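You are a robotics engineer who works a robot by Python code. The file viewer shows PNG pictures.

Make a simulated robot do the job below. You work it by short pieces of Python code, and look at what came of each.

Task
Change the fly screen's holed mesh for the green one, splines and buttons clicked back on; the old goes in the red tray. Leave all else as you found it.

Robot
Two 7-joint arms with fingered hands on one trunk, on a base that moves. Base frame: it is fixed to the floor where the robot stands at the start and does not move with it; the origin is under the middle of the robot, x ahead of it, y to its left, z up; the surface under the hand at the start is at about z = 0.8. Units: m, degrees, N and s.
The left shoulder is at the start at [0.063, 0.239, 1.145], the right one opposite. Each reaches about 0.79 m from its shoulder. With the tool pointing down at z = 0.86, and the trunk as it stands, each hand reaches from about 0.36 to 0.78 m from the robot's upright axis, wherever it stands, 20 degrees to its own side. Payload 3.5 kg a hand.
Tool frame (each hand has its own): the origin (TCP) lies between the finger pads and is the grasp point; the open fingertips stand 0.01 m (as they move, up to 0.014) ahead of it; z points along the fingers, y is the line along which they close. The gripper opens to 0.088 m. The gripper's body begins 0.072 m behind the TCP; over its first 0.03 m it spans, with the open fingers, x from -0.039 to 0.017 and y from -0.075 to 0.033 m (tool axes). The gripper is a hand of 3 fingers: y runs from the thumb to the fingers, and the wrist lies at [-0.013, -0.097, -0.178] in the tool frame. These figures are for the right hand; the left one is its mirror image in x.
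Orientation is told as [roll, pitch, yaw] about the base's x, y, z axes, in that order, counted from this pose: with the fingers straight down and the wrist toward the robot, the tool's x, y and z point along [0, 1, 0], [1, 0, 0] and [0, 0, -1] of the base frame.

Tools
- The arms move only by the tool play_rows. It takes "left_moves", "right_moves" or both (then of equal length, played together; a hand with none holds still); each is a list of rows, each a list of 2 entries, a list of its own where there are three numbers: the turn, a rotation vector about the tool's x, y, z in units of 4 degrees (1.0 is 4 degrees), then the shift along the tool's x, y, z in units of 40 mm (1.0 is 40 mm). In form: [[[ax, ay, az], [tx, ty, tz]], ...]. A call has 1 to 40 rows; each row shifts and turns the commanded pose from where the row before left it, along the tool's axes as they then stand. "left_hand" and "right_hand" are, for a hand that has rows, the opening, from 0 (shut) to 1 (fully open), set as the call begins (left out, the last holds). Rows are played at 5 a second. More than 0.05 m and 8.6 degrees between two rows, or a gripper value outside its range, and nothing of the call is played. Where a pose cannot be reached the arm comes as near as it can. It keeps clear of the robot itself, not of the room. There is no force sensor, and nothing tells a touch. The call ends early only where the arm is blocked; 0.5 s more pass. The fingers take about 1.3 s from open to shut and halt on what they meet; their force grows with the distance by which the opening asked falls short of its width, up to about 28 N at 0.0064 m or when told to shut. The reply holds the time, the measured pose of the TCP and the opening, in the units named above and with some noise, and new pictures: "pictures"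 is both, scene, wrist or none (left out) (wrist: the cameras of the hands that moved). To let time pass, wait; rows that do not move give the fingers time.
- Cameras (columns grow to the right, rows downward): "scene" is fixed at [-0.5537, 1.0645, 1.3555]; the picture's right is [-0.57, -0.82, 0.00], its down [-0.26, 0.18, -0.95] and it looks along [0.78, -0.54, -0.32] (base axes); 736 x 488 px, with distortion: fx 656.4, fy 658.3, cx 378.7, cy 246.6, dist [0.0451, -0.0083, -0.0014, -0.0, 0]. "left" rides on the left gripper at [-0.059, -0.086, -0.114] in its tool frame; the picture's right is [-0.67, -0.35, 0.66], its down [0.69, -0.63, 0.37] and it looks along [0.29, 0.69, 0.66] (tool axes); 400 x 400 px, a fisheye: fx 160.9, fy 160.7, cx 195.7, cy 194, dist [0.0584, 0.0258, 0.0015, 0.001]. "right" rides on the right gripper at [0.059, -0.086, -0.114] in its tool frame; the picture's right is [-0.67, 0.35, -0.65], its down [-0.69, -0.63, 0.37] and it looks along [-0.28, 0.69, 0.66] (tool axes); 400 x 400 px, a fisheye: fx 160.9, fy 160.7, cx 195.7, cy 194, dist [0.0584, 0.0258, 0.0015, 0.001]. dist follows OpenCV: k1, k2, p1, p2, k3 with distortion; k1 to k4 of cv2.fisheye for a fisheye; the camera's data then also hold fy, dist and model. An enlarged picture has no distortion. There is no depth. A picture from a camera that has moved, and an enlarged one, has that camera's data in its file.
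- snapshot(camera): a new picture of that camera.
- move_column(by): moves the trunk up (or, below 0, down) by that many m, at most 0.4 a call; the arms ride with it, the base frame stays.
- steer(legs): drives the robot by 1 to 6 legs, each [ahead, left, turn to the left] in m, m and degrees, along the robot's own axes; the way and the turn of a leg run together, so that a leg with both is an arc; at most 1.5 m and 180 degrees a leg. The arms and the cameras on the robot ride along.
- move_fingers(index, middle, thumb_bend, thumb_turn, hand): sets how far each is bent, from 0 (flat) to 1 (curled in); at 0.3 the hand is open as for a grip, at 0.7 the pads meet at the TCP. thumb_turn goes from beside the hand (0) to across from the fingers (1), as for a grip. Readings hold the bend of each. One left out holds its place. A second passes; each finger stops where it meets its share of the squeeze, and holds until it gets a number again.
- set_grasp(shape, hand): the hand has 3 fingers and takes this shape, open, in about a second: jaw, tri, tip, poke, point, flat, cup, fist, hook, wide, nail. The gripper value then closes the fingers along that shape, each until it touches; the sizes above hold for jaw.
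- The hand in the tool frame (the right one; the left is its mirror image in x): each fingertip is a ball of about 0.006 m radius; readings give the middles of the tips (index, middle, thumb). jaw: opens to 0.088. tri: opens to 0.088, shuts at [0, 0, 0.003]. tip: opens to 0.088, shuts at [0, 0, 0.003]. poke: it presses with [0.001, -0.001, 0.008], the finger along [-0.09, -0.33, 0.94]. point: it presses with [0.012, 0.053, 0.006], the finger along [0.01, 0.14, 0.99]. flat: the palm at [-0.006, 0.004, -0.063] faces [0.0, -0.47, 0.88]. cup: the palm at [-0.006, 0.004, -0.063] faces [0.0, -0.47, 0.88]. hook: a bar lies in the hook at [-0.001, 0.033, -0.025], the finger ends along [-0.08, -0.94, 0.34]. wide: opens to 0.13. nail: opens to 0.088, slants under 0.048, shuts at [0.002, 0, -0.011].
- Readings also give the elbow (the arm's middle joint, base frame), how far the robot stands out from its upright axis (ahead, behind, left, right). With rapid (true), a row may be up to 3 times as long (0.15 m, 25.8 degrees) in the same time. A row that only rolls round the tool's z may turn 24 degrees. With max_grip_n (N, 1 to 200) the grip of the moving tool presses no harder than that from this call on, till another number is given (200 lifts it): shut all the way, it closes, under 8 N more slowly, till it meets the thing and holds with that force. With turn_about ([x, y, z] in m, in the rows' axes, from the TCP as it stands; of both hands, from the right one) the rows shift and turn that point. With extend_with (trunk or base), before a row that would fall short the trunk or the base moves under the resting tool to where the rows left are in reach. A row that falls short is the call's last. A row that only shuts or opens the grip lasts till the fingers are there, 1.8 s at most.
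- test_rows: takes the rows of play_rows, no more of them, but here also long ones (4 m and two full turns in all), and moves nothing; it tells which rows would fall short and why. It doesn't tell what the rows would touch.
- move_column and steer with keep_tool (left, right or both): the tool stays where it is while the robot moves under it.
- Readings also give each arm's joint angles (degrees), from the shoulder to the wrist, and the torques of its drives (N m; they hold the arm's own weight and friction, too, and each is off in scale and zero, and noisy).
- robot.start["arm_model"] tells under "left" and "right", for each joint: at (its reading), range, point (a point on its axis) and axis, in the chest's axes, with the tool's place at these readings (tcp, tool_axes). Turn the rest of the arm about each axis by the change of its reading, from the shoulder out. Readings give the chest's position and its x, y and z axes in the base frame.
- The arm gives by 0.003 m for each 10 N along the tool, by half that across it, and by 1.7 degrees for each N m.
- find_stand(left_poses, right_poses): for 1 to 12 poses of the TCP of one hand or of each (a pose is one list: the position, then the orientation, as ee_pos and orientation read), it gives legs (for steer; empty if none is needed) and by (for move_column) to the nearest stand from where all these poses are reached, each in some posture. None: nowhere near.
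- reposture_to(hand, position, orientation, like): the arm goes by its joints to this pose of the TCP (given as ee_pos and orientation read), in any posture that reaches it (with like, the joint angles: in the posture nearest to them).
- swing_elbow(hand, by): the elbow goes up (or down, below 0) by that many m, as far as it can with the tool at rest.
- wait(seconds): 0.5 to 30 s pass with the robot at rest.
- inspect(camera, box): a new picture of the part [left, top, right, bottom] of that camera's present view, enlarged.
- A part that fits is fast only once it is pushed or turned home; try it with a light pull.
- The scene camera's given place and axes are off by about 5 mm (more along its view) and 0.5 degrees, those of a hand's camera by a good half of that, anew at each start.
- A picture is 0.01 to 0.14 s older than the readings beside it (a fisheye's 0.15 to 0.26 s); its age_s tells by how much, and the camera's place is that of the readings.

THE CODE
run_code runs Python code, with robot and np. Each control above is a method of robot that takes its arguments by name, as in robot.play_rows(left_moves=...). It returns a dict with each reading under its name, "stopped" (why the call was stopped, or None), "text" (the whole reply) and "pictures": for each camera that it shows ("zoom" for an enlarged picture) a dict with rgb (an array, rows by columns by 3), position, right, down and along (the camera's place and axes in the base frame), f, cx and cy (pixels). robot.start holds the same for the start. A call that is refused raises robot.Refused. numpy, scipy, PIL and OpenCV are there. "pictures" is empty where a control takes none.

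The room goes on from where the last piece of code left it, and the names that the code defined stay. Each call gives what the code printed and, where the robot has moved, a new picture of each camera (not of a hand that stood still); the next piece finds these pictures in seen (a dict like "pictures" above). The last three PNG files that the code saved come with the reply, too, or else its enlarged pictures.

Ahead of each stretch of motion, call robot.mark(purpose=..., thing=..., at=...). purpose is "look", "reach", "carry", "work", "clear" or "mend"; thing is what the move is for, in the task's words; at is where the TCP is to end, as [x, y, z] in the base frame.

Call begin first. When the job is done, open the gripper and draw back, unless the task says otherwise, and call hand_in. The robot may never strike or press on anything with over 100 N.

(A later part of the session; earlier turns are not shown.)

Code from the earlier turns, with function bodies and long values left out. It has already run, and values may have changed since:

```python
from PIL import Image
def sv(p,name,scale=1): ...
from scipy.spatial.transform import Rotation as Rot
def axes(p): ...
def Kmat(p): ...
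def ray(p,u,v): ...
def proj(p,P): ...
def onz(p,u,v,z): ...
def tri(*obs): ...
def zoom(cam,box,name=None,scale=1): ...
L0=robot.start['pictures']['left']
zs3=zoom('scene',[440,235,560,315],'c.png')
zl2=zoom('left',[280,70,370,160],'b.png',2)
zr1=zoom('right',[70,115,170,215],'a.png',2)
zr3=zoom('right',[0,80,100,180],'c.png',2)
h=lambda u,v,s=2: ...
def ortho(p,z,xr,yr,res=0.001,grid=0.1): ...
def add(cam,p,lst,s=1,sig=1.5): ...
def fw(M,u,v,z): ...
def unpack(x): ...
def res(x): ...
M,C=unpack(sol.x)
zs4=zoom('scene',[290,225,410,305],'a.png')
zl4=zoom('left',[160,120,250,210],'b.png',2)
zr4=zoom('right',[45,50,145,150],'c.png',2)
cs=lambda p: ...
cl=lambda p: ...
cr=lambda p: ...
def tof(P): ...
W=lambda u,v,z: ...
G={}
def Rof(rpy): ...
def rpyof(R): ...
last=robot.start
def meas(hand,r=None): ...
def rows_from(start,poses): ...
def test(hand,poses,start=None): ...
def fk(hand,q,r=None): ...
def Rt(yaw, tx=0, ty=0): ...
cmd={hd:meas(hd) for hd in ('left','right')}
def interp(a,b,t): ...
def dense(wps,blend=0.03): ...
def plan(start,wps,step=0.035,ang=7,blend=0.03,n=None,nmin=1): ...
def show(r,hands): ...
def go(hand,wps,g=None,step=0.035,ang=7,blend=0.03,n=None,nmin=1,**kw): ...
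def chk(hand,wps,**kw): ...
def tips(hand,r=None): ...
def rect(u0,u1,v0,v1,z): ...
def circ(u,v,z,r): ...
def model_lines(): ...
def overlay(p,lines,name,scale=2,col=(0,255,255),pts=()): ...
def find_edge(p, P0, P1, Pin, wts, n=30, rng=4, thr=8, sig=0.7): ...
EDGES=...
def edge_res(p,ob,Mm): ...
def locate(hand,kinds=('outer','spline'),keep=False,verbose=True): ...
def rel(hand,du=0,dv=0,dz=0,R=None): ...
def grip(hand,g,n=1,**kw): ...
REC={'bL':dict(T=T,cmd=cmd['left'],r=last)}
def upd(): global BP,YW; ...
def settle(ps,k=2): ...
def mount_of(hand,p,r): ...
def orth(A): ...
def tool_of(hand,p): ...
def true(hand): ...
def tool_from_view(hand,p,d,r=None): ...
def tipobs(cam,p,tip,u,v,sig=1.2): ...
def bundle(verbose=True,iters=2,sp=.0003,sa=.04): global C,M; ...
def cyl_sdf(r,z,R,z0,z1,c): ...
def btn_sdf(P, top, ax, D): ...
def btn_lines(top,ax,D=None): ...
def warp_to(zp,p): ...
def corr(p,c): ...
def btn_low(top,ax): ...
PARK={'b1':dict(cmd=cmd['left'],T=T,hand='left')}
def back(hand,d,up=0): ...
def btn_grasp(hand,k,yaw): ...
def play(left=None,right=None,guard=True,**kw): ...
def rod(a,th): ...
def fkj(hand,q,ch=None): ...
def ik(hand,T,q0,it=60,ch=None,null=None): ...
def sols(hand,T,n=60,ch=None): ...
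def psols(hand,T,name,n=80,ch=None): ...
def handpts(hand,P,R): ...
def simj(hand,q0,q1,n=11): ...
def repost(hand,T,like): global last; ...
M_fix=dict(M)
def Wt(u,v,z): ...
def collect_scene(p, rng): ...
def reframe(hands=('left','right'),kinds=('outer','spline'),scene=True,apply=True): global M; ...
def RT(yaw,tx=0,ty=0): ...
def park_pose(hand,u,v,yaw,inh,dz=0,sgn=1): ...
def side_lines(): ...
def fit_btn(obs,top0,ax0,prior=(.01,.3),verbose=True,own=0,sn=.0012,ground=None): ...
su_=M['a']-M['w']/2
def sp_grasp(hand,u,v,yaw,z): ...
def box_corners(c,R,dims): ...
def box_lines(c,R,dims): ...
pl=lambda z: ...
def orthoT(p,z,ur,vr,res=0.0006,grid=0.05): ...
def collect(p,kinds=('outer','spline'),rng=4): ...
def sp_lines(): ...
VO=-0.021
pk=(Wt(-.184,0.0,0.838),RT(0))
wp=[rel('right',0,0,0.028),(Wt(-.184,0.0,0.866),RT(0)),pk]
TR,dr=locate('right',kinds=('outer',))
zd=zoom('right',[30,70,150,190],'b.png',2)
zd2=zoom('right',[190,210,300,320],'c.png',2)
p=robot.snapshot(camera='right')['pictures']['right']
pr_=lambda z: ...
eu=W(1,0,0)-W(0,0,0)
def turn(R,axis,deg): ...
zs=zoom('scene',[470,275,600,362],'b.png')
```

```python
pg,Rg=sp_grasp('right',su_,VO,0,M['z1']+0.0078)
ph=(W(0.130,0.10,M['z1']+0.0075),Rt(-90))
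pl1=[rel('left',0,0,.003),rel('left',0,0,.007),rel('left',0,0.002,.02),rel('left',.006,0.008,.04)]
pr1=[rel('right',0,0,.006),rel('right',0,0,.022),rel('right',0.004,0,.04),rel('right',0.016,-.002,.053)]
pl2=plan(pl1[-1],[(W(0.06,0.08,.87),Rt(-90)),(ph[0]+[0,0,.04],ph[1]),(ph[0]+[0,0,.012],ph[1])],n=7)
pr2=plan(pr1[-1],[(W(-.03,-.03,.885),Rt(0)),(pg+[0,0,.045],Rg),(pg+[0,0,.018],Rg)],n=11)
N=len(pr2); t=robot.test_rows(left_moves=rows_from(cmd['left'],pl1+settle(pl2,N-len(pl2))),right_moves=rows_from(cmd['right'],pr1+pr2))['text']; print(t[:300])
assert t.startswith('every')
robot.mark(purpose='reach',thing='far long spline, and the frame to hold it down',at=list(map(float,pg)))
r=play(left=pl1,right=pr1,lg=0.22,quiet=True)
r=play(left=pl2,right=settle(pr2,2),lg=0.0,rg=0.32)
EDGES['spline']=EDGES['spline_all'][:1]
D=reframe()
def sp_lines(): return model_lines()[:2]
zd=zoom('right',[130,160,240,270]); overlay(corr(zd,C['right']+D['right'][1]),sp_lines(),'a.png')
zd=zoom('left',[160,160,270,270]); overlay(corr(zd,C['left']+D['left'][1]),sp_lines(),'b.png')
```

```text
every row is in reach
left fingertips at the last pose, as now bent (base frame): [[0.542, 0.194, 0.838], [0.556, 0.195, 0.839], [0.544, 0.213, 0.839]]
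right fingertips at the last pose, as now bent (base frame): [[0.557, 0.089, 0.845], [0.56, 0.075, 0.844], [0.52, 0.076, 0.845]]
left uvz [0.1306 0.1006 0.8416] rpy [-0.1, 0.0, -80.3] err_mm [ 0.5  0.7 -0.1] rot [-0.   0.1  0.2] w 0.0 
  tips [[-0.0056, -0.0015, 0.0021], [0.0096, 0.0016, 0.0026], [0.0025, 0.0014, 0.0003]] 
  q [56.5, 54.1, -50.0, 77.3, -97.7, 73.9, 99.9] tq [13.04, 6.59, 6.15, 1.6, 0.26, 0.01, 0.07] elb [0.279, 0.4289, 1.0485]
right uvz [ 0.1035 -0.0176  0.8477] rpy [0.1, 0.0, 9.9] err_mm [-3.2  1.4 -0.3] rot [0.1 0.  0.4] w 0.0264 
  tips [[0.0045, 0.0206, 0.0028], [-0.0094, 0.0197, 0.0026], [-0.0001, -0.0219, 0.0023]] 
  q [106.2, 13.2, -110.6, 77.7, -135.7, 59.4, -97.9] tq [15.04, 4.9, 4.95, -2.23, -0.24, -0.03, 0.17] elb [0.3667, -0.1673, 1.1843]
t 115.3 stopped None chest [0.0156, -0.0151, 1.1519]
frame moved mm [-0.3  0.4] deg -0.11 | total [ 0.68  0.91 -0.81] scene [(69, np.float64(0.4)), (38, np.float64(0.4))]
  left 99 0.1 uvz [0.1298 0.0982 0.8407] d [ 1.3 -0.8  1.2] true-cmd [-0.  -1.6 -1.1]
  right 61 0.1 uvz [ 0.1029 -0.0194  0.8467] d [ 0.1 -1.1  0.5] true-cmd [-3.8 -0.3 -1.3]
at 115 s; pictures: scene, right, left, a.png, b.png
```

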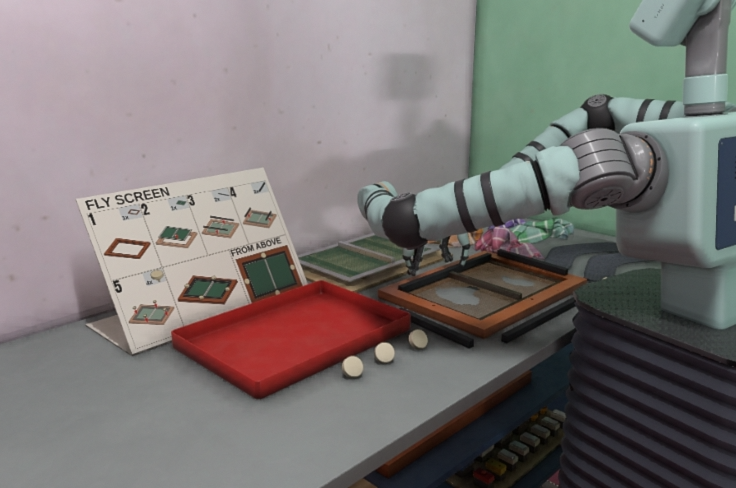

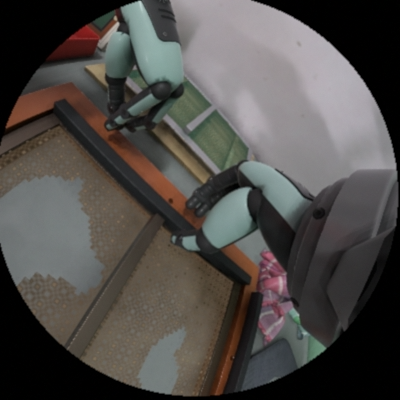

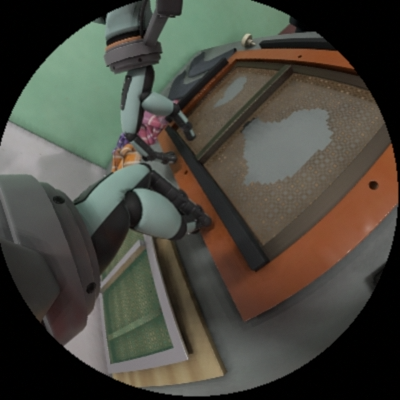

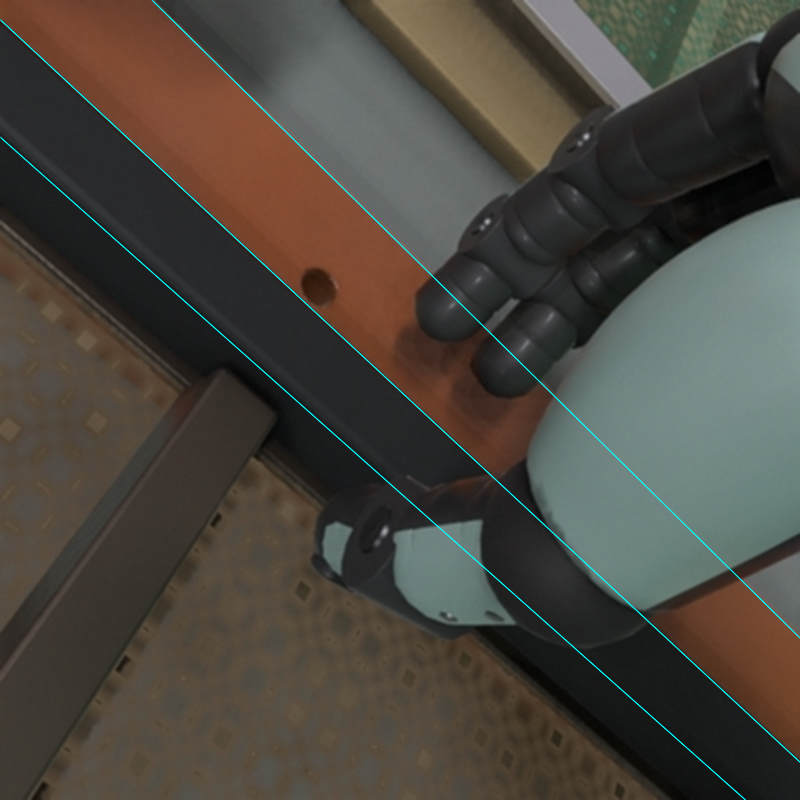

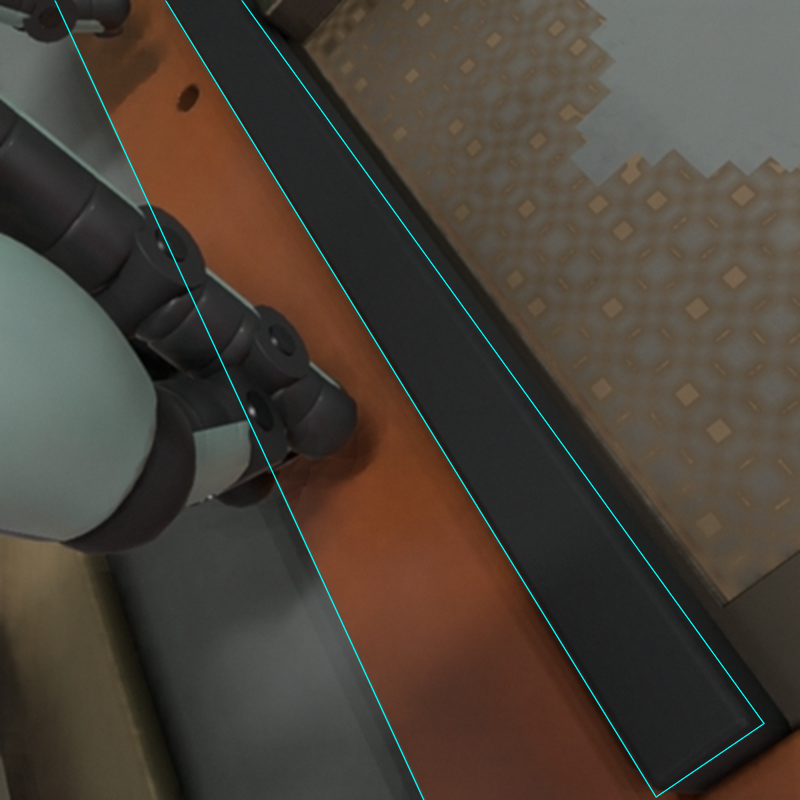

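```python
pg,Rg=sp_grasp('right',su_,-0.0165,0,M['z1']+0.0082)
bR=D['right'][0][0]-cmd['right'][0]; bR[2]=-0.0003
r=play(left=plan(cmd['left'],[(W(0.1295,0.10,M['z1']+0.0035),Rt(-90))],n=4),right=plan(cmd['right'],[(pg-bR+[0,0,.013],Rg),(pg-bR,Rg)],n=4,blend=.006))
r=grip('right',0)
TR,dr=locate('right'); T0=true('right'); REC['sF']=dict(T=T0,TL=TR,cmd=cmd['right'],z0=robot.snapshot(camera='right')['pictures']['right'])
zoom('scene',[400,235,490,295],'a.png')
robot.mark(purpose='work',thing='far long spline',at=list(map(float,cmd['right'][0]+[0,0,0.03])))
r=play(right=settle(plan(cmd['right'],[rel('right',0,0,0.009)],n=3),1))
T1=true('right'); print(tof(T0[0]),tof(T1[0]),tof(true('left')[0]))
zz=zoom('scene',[375,230,520,326]); overlay(cs(zz),sp_lines(),'c.png',1)
```

```text
left uvz [0.1294 0.0997 0.8294] rpy [0.1, 0.1, -80.8] err_mm [-0.1 -0.3  3.7] rot [ 0.1 -0.1 -0.2] w 0.0 
  tips [[-0.0037, -0.0054, -0.0004], [0.0098, -0.0008, 0.0007], [0.002, 0.0056, -0.0019]] 
  q [55.8, 52.9, -50.4, 75.8, -97.5, 73.1, 98.2] tq [10.41, 7.77, 4.51, 0.44, -0.51, -0.34, -0.02] elb [0.279, 0.4259, 1.0463]
right uvz [ 0.1065 -0.0148  0.8292] rpy [-0.1, 0.4, 9.3] err_mm [-3.8 -0.1 -1.5] rot [-0.2  0.4 -0.1] w 0.0264 
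  tips [[0.0045, 0.0206, 0.0028], [-0.0094, 0.0197, 0.0026], [-0.0001, -0.0219, 0.0023]] 
  q [104.1, 10.5, -111.0, 73.2, -135.1, 58.6, -98.9] tq [15.19, 3.41, 5.24, -2.32, -0.04, -0.01, 0.11] elb [0.3664, -0.1545, 1.1676]
t 117.3 stopped None chest [0.0149, -0.015, 1.1522]
right uvz [ 0.1071 -0.0145  0.8291] rpy [-0.1, 0.3, 9.3] err_mm [-3.3  0.3 -1.6] rot [-0.1  0.3 -0.1] w 0.0073 
  tips [[0.005, 0.0115, 0.0033], [-0.0097, 0.0106, 0.0027], [0.0004, -0.0085, 0.002]] 
  q [104.1, 10.5, -111.1, 73.2, -135.2, 58.6, -98.8] tq [15.03, 3.2, 4.91, -1.49, 0.04, 0.05, 0.15] elb [0.3664, -0.1545, 1.1676]
t 118.8 stopped None chest [0.0153, -0.0147, 1.1522]
locate right n 54 med 0.09 uvz [ 0.108  -0.0152  0.8296] rpy [0.03 0.18 9.3 ] true-meas [ 1.  -0.5  0.5] true-cmd [-2.3 -0.2 -1.1]
right uvz [ 0.1055 -0.0147  0.8388] rpy [-0.1, 0.2, 9.5] err_mm [-4.8 -0.1 -0.9] rot [-0.1  0.2  0.1] w 0.0075 
  tips [[0.0038, 0.011, 0.0041], [-0.0097, 0.0106, 0.0027], [0.0004, -0.0085, 0.002]] 
  q [105.1, 11.2, -110.7, 74.4, -134.7, 59.0, -99.0] tq [15.63, 4.55, 5.35, -2.61, -0.1, -0.01, 0.11] elb [0.3662, -0.1561, 1.1711]
t 119.7 stopped None chest [0.015, -0.0147, 1.1522]
[ 0.1077 -0.0156  0.83  ] [ 0.1057 -0.0147  0.8393] [0.1298 0.0988 0.8286]
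at 120 s; pictures: scene, right, left, a.png, c.png
```

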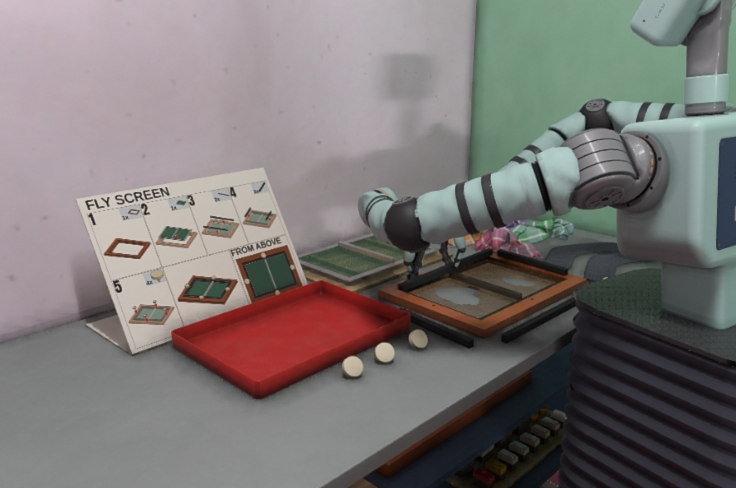

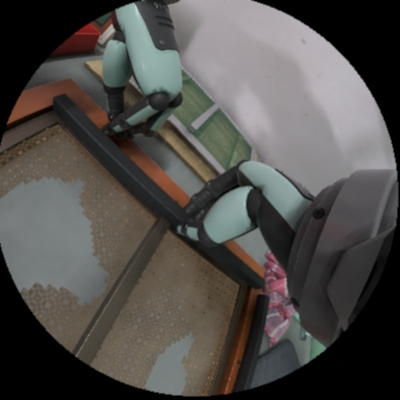

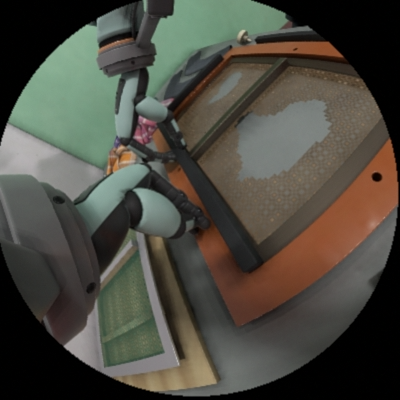

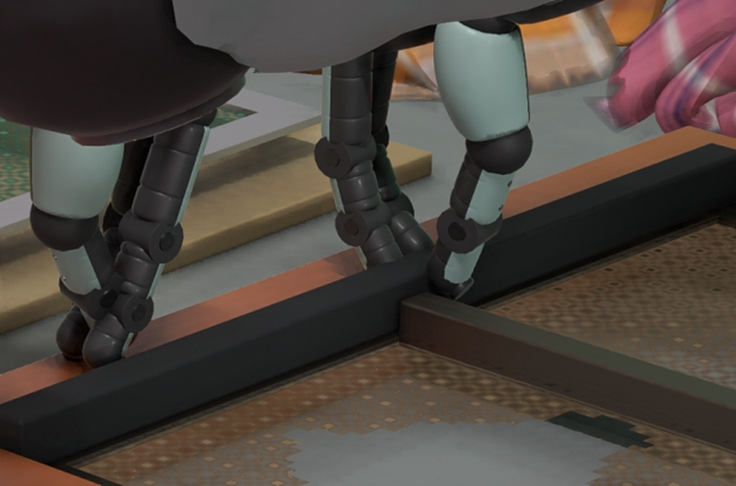

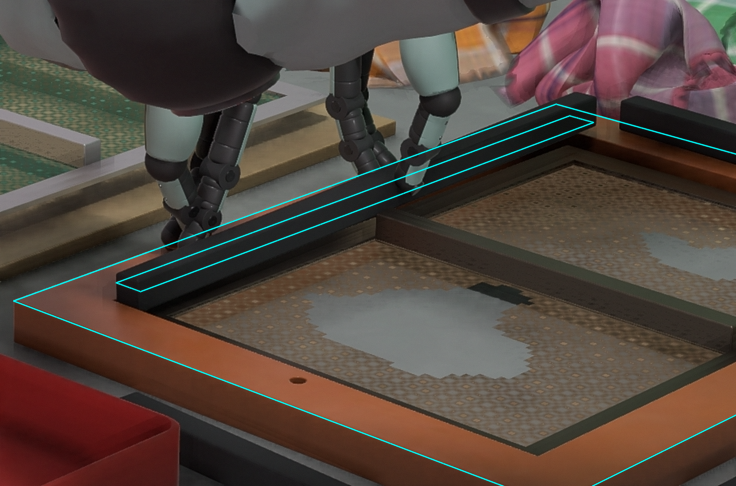

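```python
D=reframe(kinds=('outer',),apply=True)
pL=robot.snapshot(camera='left')['pictures']['left']; pR=robot.snapshot(camera='right')['pictures']['right']
cL=corr(pL,C['left']+D['left'][1]); cR=corr(pR,C['right']+D['right'][1])
def toT(P):
    c,s=np.cos(M_fix['yaw']),np.sin(M_fix['yaw']); d=np.array(P[:2])-[M_fix['x0'],M_fix['y0']]; return np.array([c*d[0]+s*d[1],-s*d[0]+c*d[1],P[2]])
obs={
'gNL':[(cs(zs4),365,339),(cl(zl4),*h(374,669)),(cr(zr4),*h(358,456))],
'gFL':[(cl(zl4),*h(81,386)),(cr(zr4),*h(598,437))],
'gNR':[(cl(zl2),*h(194,535)),(cr(zr1),*h(671,350)),(cr(zr3),*h(722,723))],
'barNL':[(cs(zs4),622,203),(cl(zl4),*h(692,119)),(cr(zr4),*h(627,639))],
'barNR':[(cs(zs4),640,198),(cl(zl4),*h(720,80)),(cr(zr4),*h(639,647))],
'barFL':[(cs(zs4),293,102),(cl(zl4),*h(321,18))],
'boardNR':[(cl(zl2),*h(257,514)),(cr(zr1),*h(688,443)),(cs(zs3),81,114)],
'trayFR':[(cs(zs4),192,338),(cr(zr4),*h(262,320))]}
for k,o in obs.items():
    X,e=tri(*o); G[k]=X; print(k,toT(X),e)
Image.fromarray(orthoT(cL,0.8255,(0.1,0.5),(-.2,.3))).save('a.png')
Image.fromarray(orthoT(cR,0.809,(0.1,0.5),(-.2,.3))).save('b.png')
```

```text
frame moved mm [0.1 0.3] deg 0.07 | total [ 0.78  1.25 -0.74] scene [(61, np.float64(0.6)), (39, np.float64(0.7))]
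  left 66 0.17 uvz [0.1286 0.0973 0.8277] d [ 1.1 -1.   1. ] true-cmd [-0.5 -2.3  2. ]
  right 27 0.11 uvz [ 0.1058 -0.0157  0.8385] d [-0.   0.4  0.9] true-cmd [-4.2 -0.6 -1.2]
gNL [0.225  0.2061 0.8252] [0.0002, 0.0004, 0.0003]
gFL [0.4485 0.2092 0.8253] [0.0006, 0.0006]
gNR [ 0.2304 -0.1186  0.824 ] [0.0007, 0.0003, 0.001]
barNL [0.2418 0.0495 0.8359] [0.0008, 0.0003, 0.001]
barNR [0.2412 0.0397 0.8368] [0.0004, 0.0006, 0.0003]
barFL [0.4374 0.051  0.8357] [0.0, 0.0]
boardNR [ 0.2076 -0.1463  0.809 ] [0.0009, 0.0009, 0.0008]
trayFR [0.2502 0.2694 0.8375] [0.0014, 0.0014]
at 120 s; pictures: a.png, b.png
```

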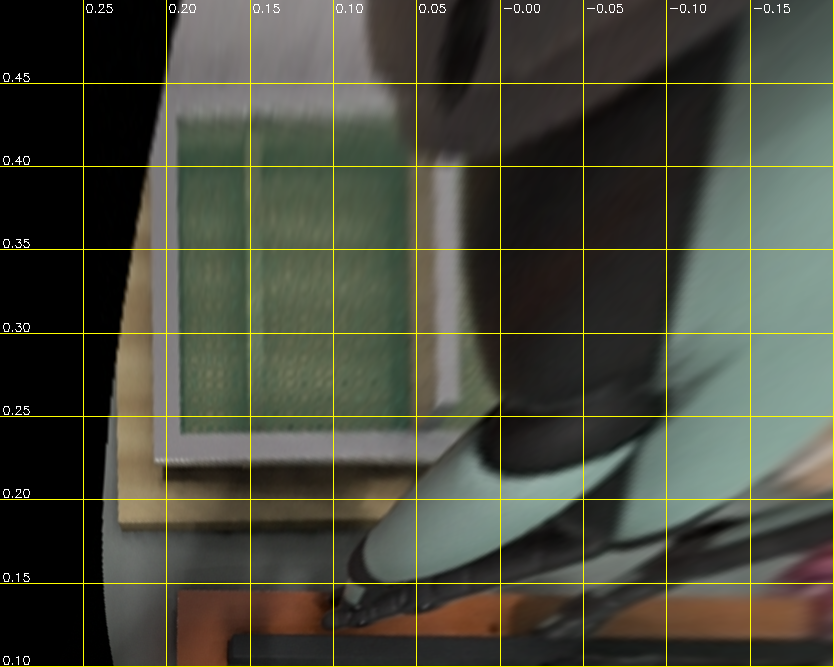

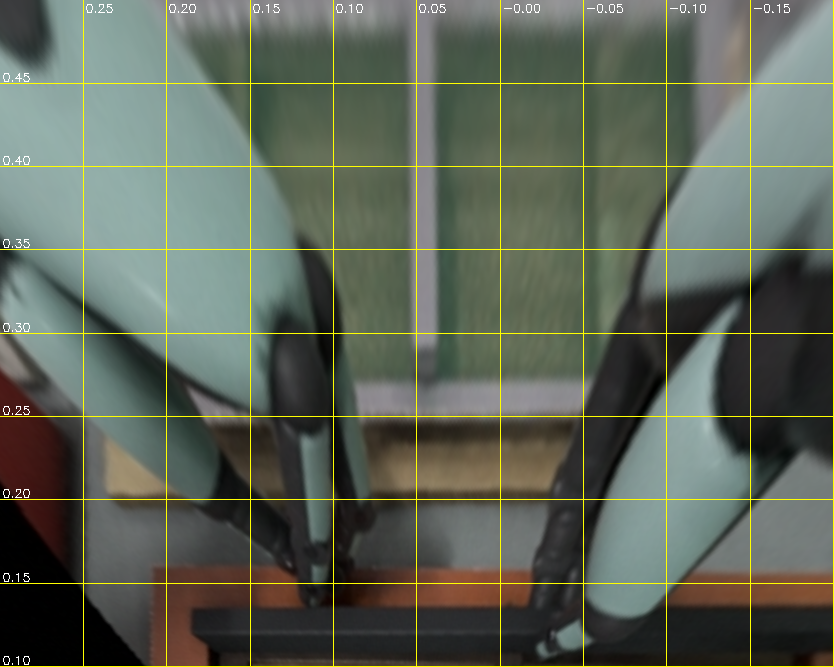

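```python
bR=D['right'][0][0]-cmd['right'][0]; bR[2]=0
pk=(Wt(.1772,-0.015,0.838)-bR,turn(RT(0),eu,1.3))
robot.mark(purpose='carry',thing='far long spline',at=list(map(float,pk[0]-[0,0,.02])))
pl_=plan(cmd['left'],[rel('left',0,0,.07),(W(0.05,0.15,0.895),Rt(-90))],n=7)
pr=[cmd['right']]+plan(cmd['right'],[rel('right',0,0,0.024),(pk[0]+[0,0,.022],pk[1]),pk],step=.02,blend=.016)
r=play(left=pl_,right=settle(pr,2))
TR,dr=locate('right',kinds=('outer',))
zs=zoom('scene',[365,225,510,321],'a.png')
zd=zoom('right',[30,70,150,190],'b.png',2)
zd2=zoom('right',[190,210,300,320],'c.png',2)
```

```text
left uvz [0.0499 0.1486 0.8936] rpy [0.0, 0.2, -80.8] err_mm [ 0.1 -1.4 -1.4] rot [ 0.2  0.  -0.2] w 0.0 
  tips [[-0.0032, -0.0059, -0.0005], [0.0109, -0.0001, 0.0021], [0.0017, 0.0074, -0.0018]] 
  q [46.2, 72.9, -42.6, 103.4, -92.9, 71.5, 108.4] tq [10.19, 8.08, 6.45, 0.94, 0.26, 0.02, 0.04] elb [0.2065, 0.4984, 1.0911]
right uvz [ 0.1786 -0.0119  0.8358] rpy [1.2, 0.2, 10.3] err_mm [-2.4  1.7 -2.2] rot [-0.1  0.2  0.1] w 0.0074 
  tips [[0.0057, 0.0101, 0.0038], [-0.0079, 0.0122, 0.003], [0.0004, -0.0085, 0.002]] 
  q [99.2, 4.0, -107.1, 47.5, -120.9, 51.3, -120.8] tq [16.9, 3.78, 3.82, -2.42, -0.19, -0.14, 0.19] elb [0.3587, -0.1295, 1.1334]
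t 121.8 stopped None chest [0.0153, -0.0123, 1.1518]
locate right n 29 med 0.07 uvz [ 0.1777 -0.0135  0.8375] rpy [ 1.25  0.03 10.32] true-meas [-0.6 -1.7  1.7] true-cmd [-3.  -0.  -0.5]
at 122 s; pictures: scene, right, left, a.png, b.png, c.png
```

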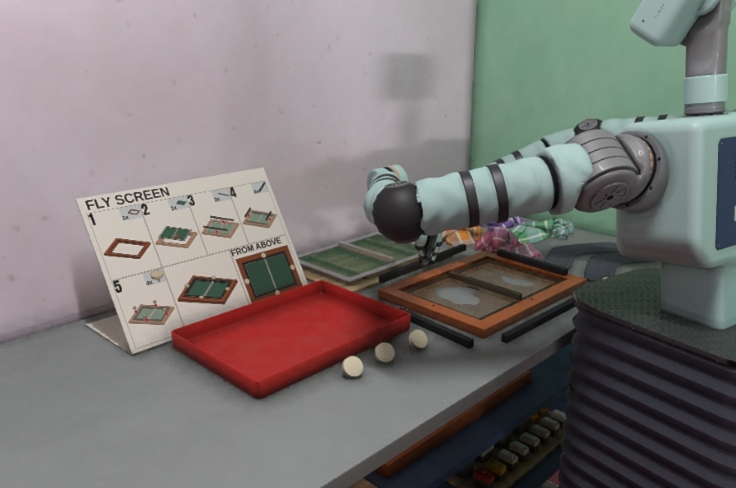

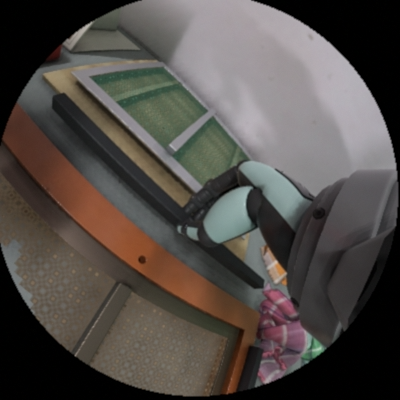

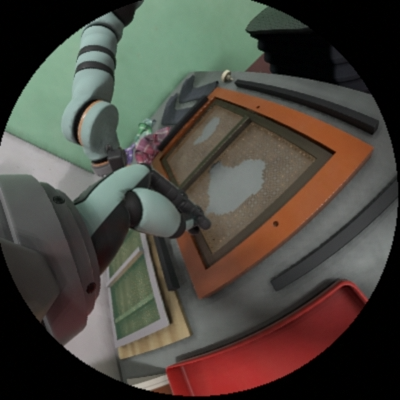

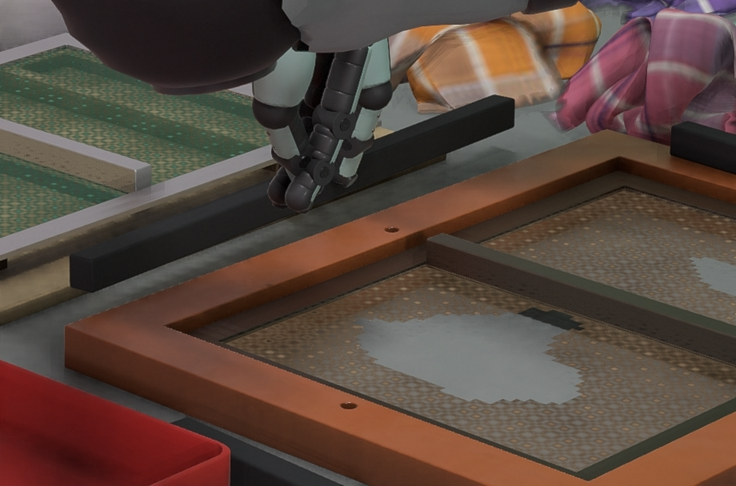

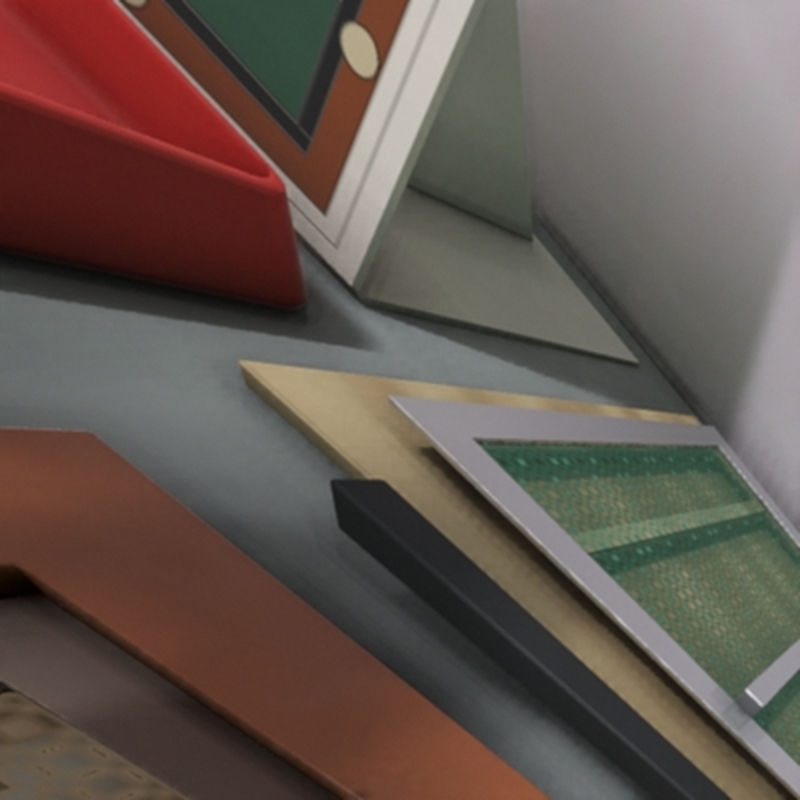

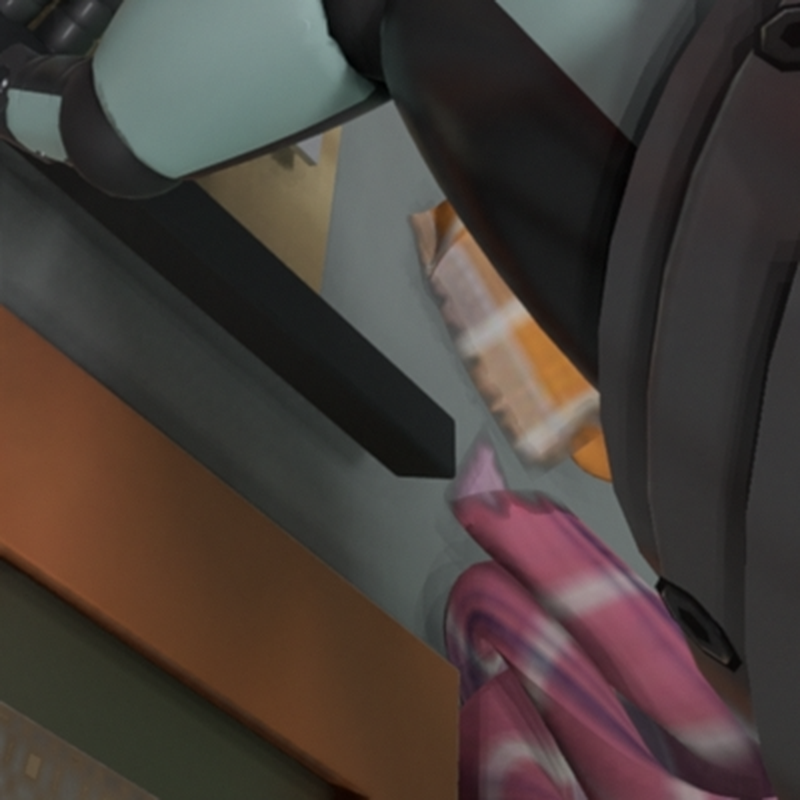

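```python
pr_=lambda z:corr(z,C['right']+dr); P={}
for n,o in dict(lto=[(cs(zs),93,260),(pr_(zd),*h(332,481))],lbo=[(cs(zs),93,293),(pr_(zd),*h(339,526))],lti=[(cs(zs),69,254),(pr_(zd),*h(384,480))],rto=[(cs(zs),515,98),(pr_(zd2),*h(455,478))],rti=[(cs(zs),496,94),(pr_(zd2),*h(455,421))]).items():
    X,e=tri(*o); P[n]=X; print(n,toT(X),e)
ztop=(P['lto'][2]+P['lti'][2]+P['rto'][2]+P['rti'][2])/4; gap=ztop-0.0155-0.8022; print(ztop,gap)
assert 0.015<gap<0.026
r=play(right=plan(cmd['right'],[rel('right',0,0,-gap)],step=.007))
PARK['sF']=dict(cmd=cmd['right'],hand='right')
zs=zoom('scene',[365,225,510,321],'a.png')
robot.mark(purpose='clear',thing='far long spline',at=list(map(float,cmd['right'][0]+[0,0,.05])))
r=grip('right',0.27,n=1)
PARK['sF']['T']=true('right')
zs=zoom('scene',[365,225,510,321],'b.png')
```

```text
lto [0.1671 0.1582 0.8407] [0.0026, 0.0026]
lbo [0.1668 0.1591 0.8257] [0.0031, 0.0031]
lti [0.1804 0.1593 0.8399] [0.002, 0.002]
rto [ 0.1671 -0.1512  0.8448] [0.0014, 0.0014]
rti [ 0.1796 -0.152   0.844 ] [0.0016, 0.0016]
0.842343634612041 0.024643634612041
right uvz [ 0.1789 -0.0122  0.8172] rpy [1.2, 0.0, 10.2] err_mm [-2.   1.5  3.8] rot [-0.1 -0.   0. ] w 0.0075 
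  tips [[0.0042, 0.01, 0.0021], [-0.0083, 0.0109, 0.0032], [0.0004, -0.0085, 0.002]] 
  q [96.1, 1.4, -107.5, 42.5, -121.0, 49.3, -121.8] tq [12.09, 1.88, 2.9, -1.44, 0.21, 0.01, 0.08] elb [0.3513, -0.1237, 1.1116]
t 123.4 stopped None chest [0.0145, -0.0143, 1.1516]
right uvz [ 0.1781 -0.0122  0.8139] rpy [1.2, 0.1, 10.3] err_mm [-2.8  1.3  0.5] rot [-0.1  0.1  0.1] w 0.0229 
  tips [[0.0051, 0.0186, 0.004], [-0.0087, 0.0179, 0.0028], [-0.0005, -0.0195, 0.002]] 
  q [95.9, 1.2, -107.7, 42.4, -121.1, 49.1, -121.6] tq [15.41, 3.65, 3.7, -2.59, -0.08, -0.16, 0.05] elb [0.3519, -0.1248, 1.1109]
t 124.5 stopped None chest [0.0159, -0.0139, 1.1524]
at 125 s; pictures: scene, right, a.png, b.png
```

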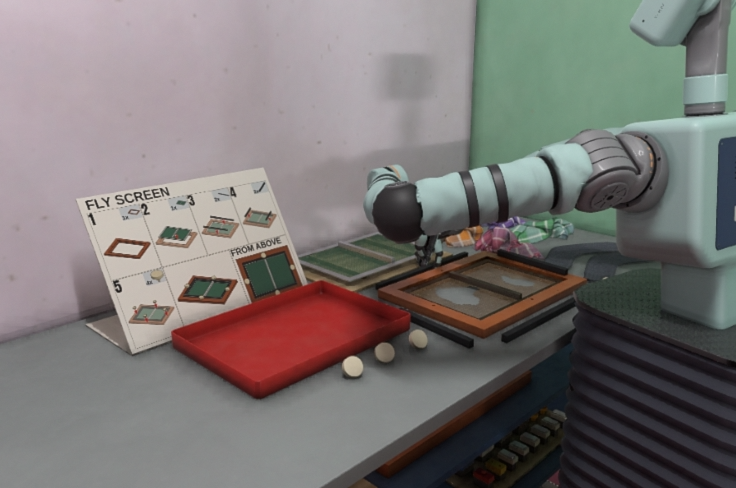

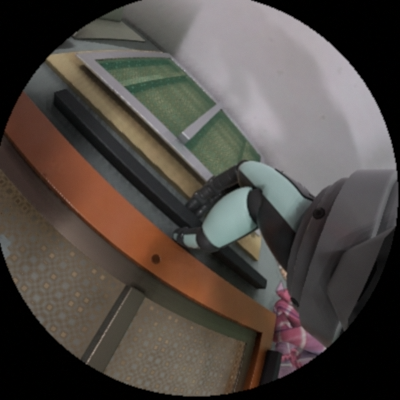

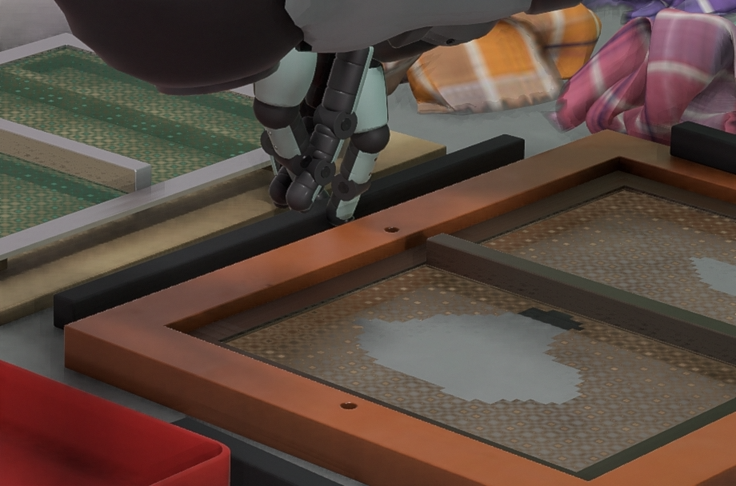

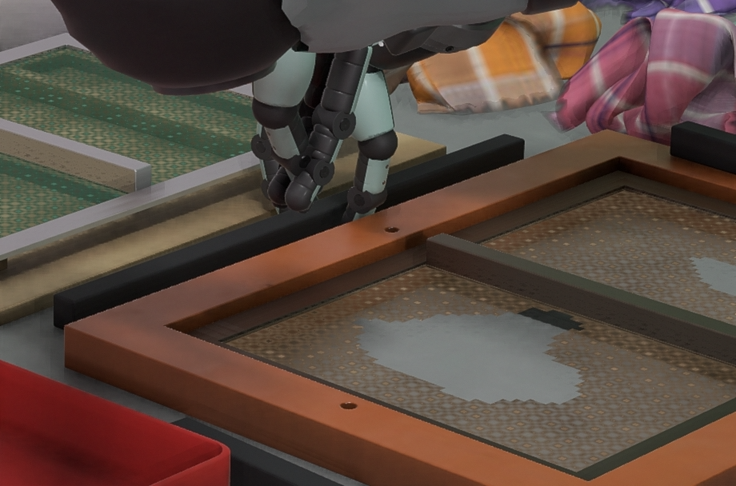

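```python
zt=zoom('scene',[165,255,420,425],'c.png')
Image.fromarray(orthoT(cs(zt),0.8365,(-.08,.32),(.2,.7))).save('a.png')
Image.fromarray(orthoT(cl(L0),0.8365,(-.08,.32),(.2,.7))).save('b.png')
```

```text
at 125 s; pictures: c.png, a.png, b.png
```

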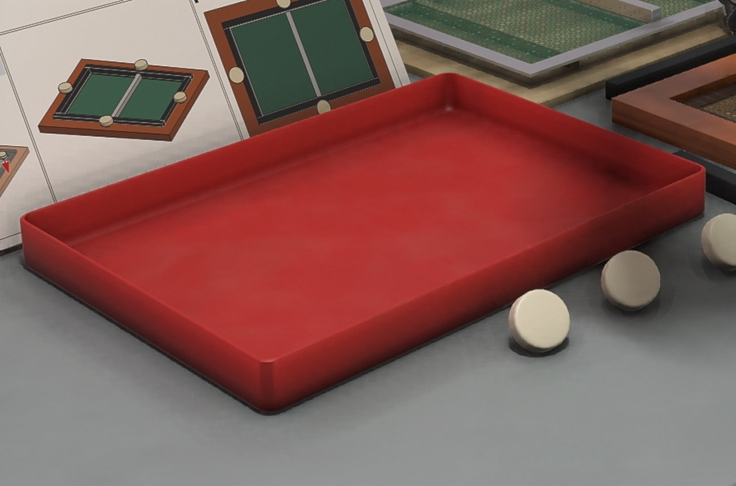

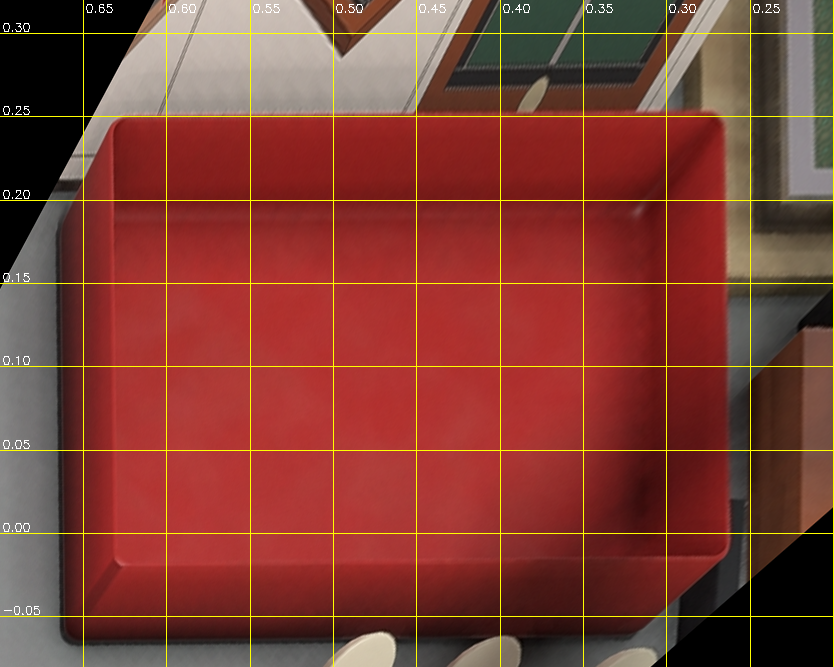

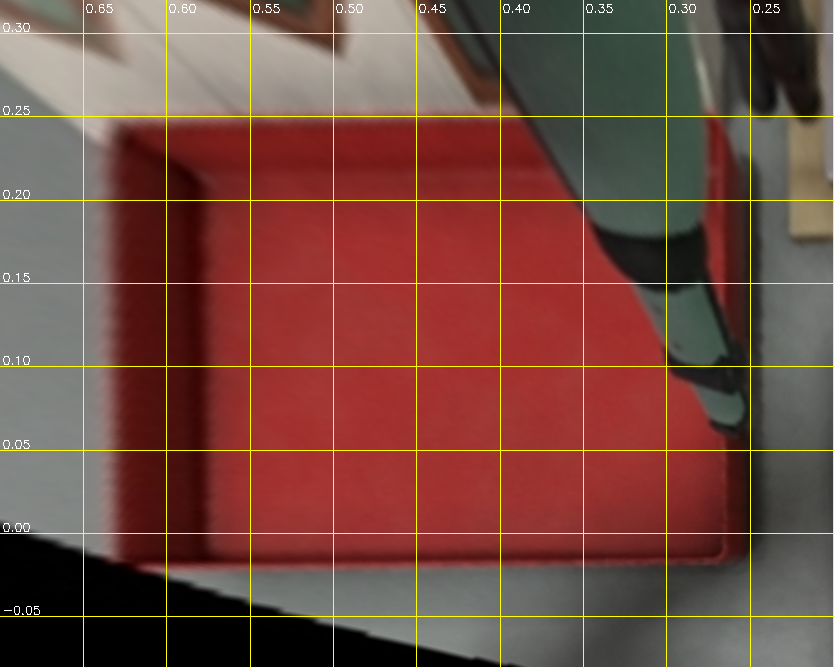

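```python
pb,Rb=sp_grasp('left',0,0,-90,0.8228)
stand=(Wt(0.0,-.26,.93),RT(10))
pr=plan(cmd['right'],[rel('right',0,0,.075),(Wt(.09,-.17,.92),RT(5)),stand],step=.04)
pl_=plan(cmd['left'],[rel('left',-.01,-.01,0),(pb+[0,0,.06],Rb),(pb+[0,0,.025],Rb)],n=len(pr)-3); pl_=[cmd['left']]*4+pl_
robot.mark(purpose='reach',thing='old mesh',at=list(map(float,pb)))
r=play(left=settle(pl_,2),right=pr,lg=0.30)
D=reframe(kinds=('outer',))
zoom('left',[215,90,335,210],'a.png',2); zoom('left',[130,290,240,399],'b.png',2)
print(robot.find_stand(left_poses=[[*map(float,Wt(.338,.045,.833)),*map(float,rpyof(RT(-90)))]])['text'])
```

```text
left uvz [-0.0021 -0.0009  0.8478] rpy [0.0, 0.2, -80.8] err_mm [-0.6  0.   0. ] rot [ 0.2  0.  -0.2] w 0.0251 
  tips [[-0.005, 0.0186, 0.0046], [0.0091, 0.0196, 0.0031], [-0.0003, -0.0194, 0.0015]] 
  q [52.2, 53.1, -53.7, 110.4, -117.8, 65.3, 138.9] tq [10.79, 5.8, 6.4, 2.3, 0.12, -0.24, 0.05] elb [0.2656, 0.4311, 1.0276]
right uvz [ 0.0016 -0.2614  0.9287] rpy [0.1, 0.3, 20.1] err_mm [-0.7 -0.5 -1.3] rot [-0.   0.3 -0.1] w 0.0234 
  tips [[0.0051, 0.0186, 0.004], [-0.0087, 0.0179, 0.0028], [-0.0005, -0.0195, 0.002]] 
  q [111.9, 68.7, -116.2, 125.1, -143.8, 48.6, -110.5] tq [11.34, 0.96, 5.27, -1.45, -0.03, -0.08, 0.11] elb [0.2859, -0.4217, 1.2667]
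t 127.5 stopped None chest [0.0147, -0.0157, 1.1513]
frame moved mm [ 0.5 -0.4] deg 0.03 | total [ 1.29  0.83 -0.71] scene [(71, np.float64(0.2)), (39, np.float64(1.4))]
  left 44 0.09 uvz [-0.0028 -0.0022  0.8463] d [ 2.2 -0.8  0.1] true-cmd [-0.5 -1.8 -1.5]
  right 31 0.1 uvz [ 0.0006 -0.2616  0.9297] d [ 0.3 -0.3 -0.1] true-cmd [-1.  -1.2 -0.3]
legs: [[0.0, 0.15, 0.0], [0.0, 0.0, -60.0]]
by: -0.1
at 128 s; pictures: scene, right, left, a.png, b.png
```

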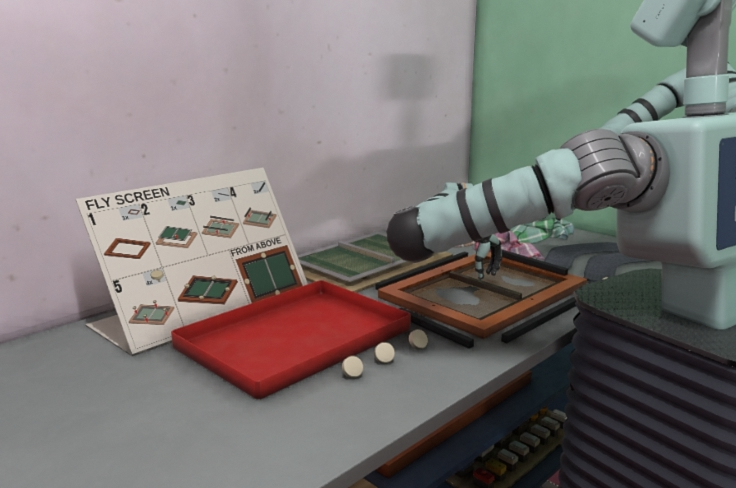

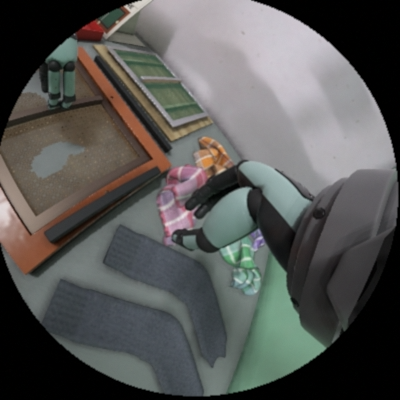

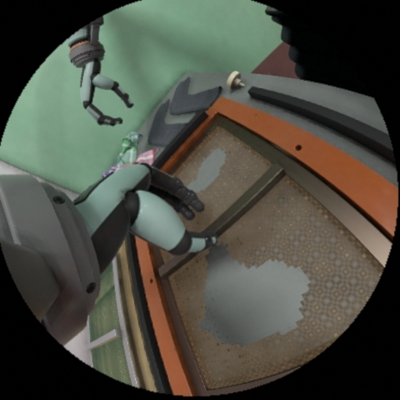

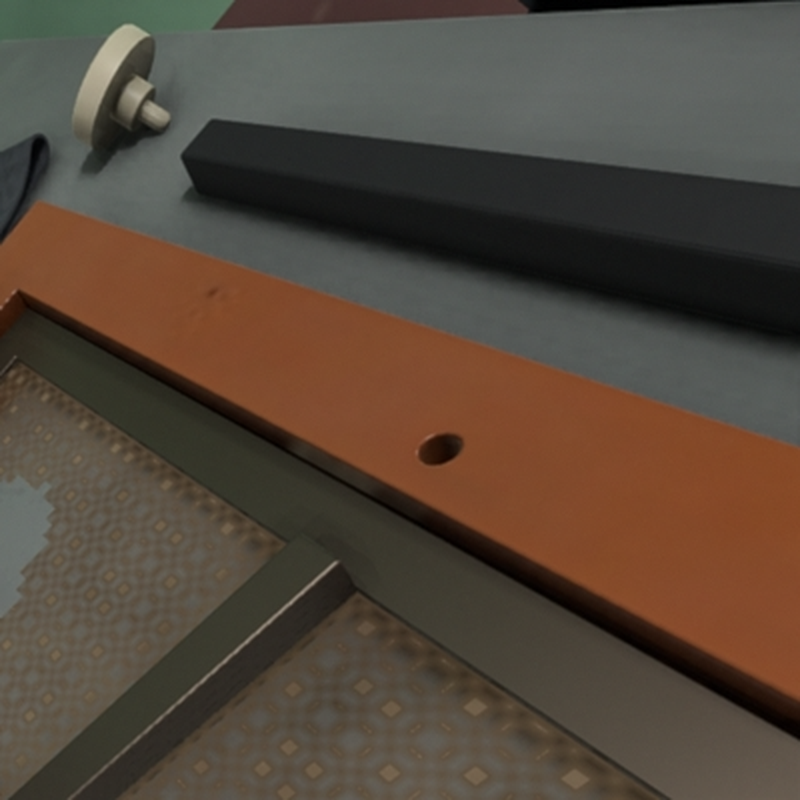

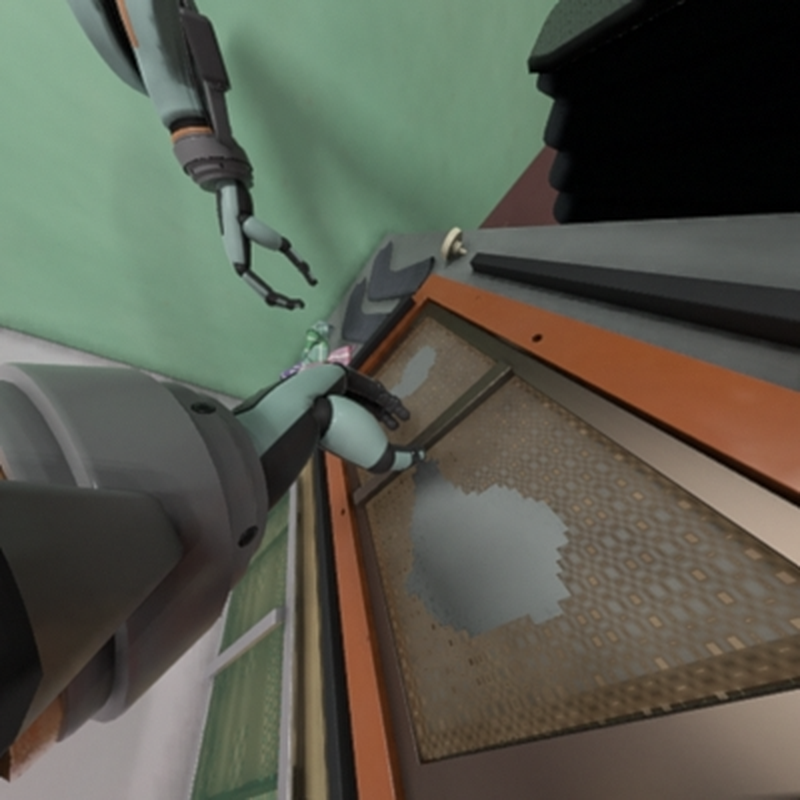

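```python
pb,Rb=sp_grasp('left',0,0,-90,0.8228); bL=D['left'][0][0]-cmd['left'][0]; bL[2]=-0.0008; bL[:2]*=0.6
r=play(left=plan(cmd['left'],[(pb-bL,Rb)],step=.01),quiet=True)
r=grip('left',0,max_grip_n=200)
REC['old']=dict(T=true('left'),cmd=cmd['left'],p=robot.snapshot(camera='left')['pictures']['left'],M=dict(M))
robot.mark(purpose='carry',thing='old mesh',at=list(map(float,Wt(.112,.445,.815))))
r=play(left=settle(plan(cmd['left'],[rel('left',0,0,0.007)],n=3),1))
print(tof(REC['old']['T'][0]),tof(true('left')[0]))
zz=zoom('scene',[372,240,595,345]); overlay(cs(zz),side_lines(),'c.png',2)
```

```text
left uvz [-0.0004  0.0006  0.8236] rpy [0.0, 0.1, -80.7] err_mm [0.5 0.7 0. ] rot [ 0.1  0.  -0.2] w 0.0054 
  tips [[-0.004, 0.0099, 0.0028], [0.0078, 0.0094, 0.003], [0.0005, -0.0087, 0.0016]] 
  q [50.1, 51.7, -54.7, 108.0, -118.5, 63.1, 137.2] tq [10.37, 5.03, 6.02, 2.29, 0.19, 0.02, 0.05] elb [0.2621, 0.4301, 1.0227]
t 130.3 stopped None chest [0.0149, -0.0157, 1.1513]
left uvz [-0.0016 -0.0005  0.8298] rpy [0.0, 0.2, -80.7] err_mm [-0.5 -0.6 -0.8] rot [ 0.2  0.  -0.2] w 0.005 
  tips [[-0.0055, 0.0092, 0.003], [0.0078, 0.0094, 0.003], [0.0005, -0.0087, 0.0016]] 
  q [50.7, 52.0, -54.4, 108.7, -118.5, 63.9, 137.8] tq [12.04, 4.83, 6.64, 2.35, 0.24, -0.15, 0.03] elb [0.2656, 0.4289, 1.0169]
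t 131.5 stopped None chest [0.015, -0.0155, 1.1513]
[-0.0012 -0.0004  0.8224] [-0.0009 -0.      0.8309]
at 131 s; pictures: scene, left, c.png
```

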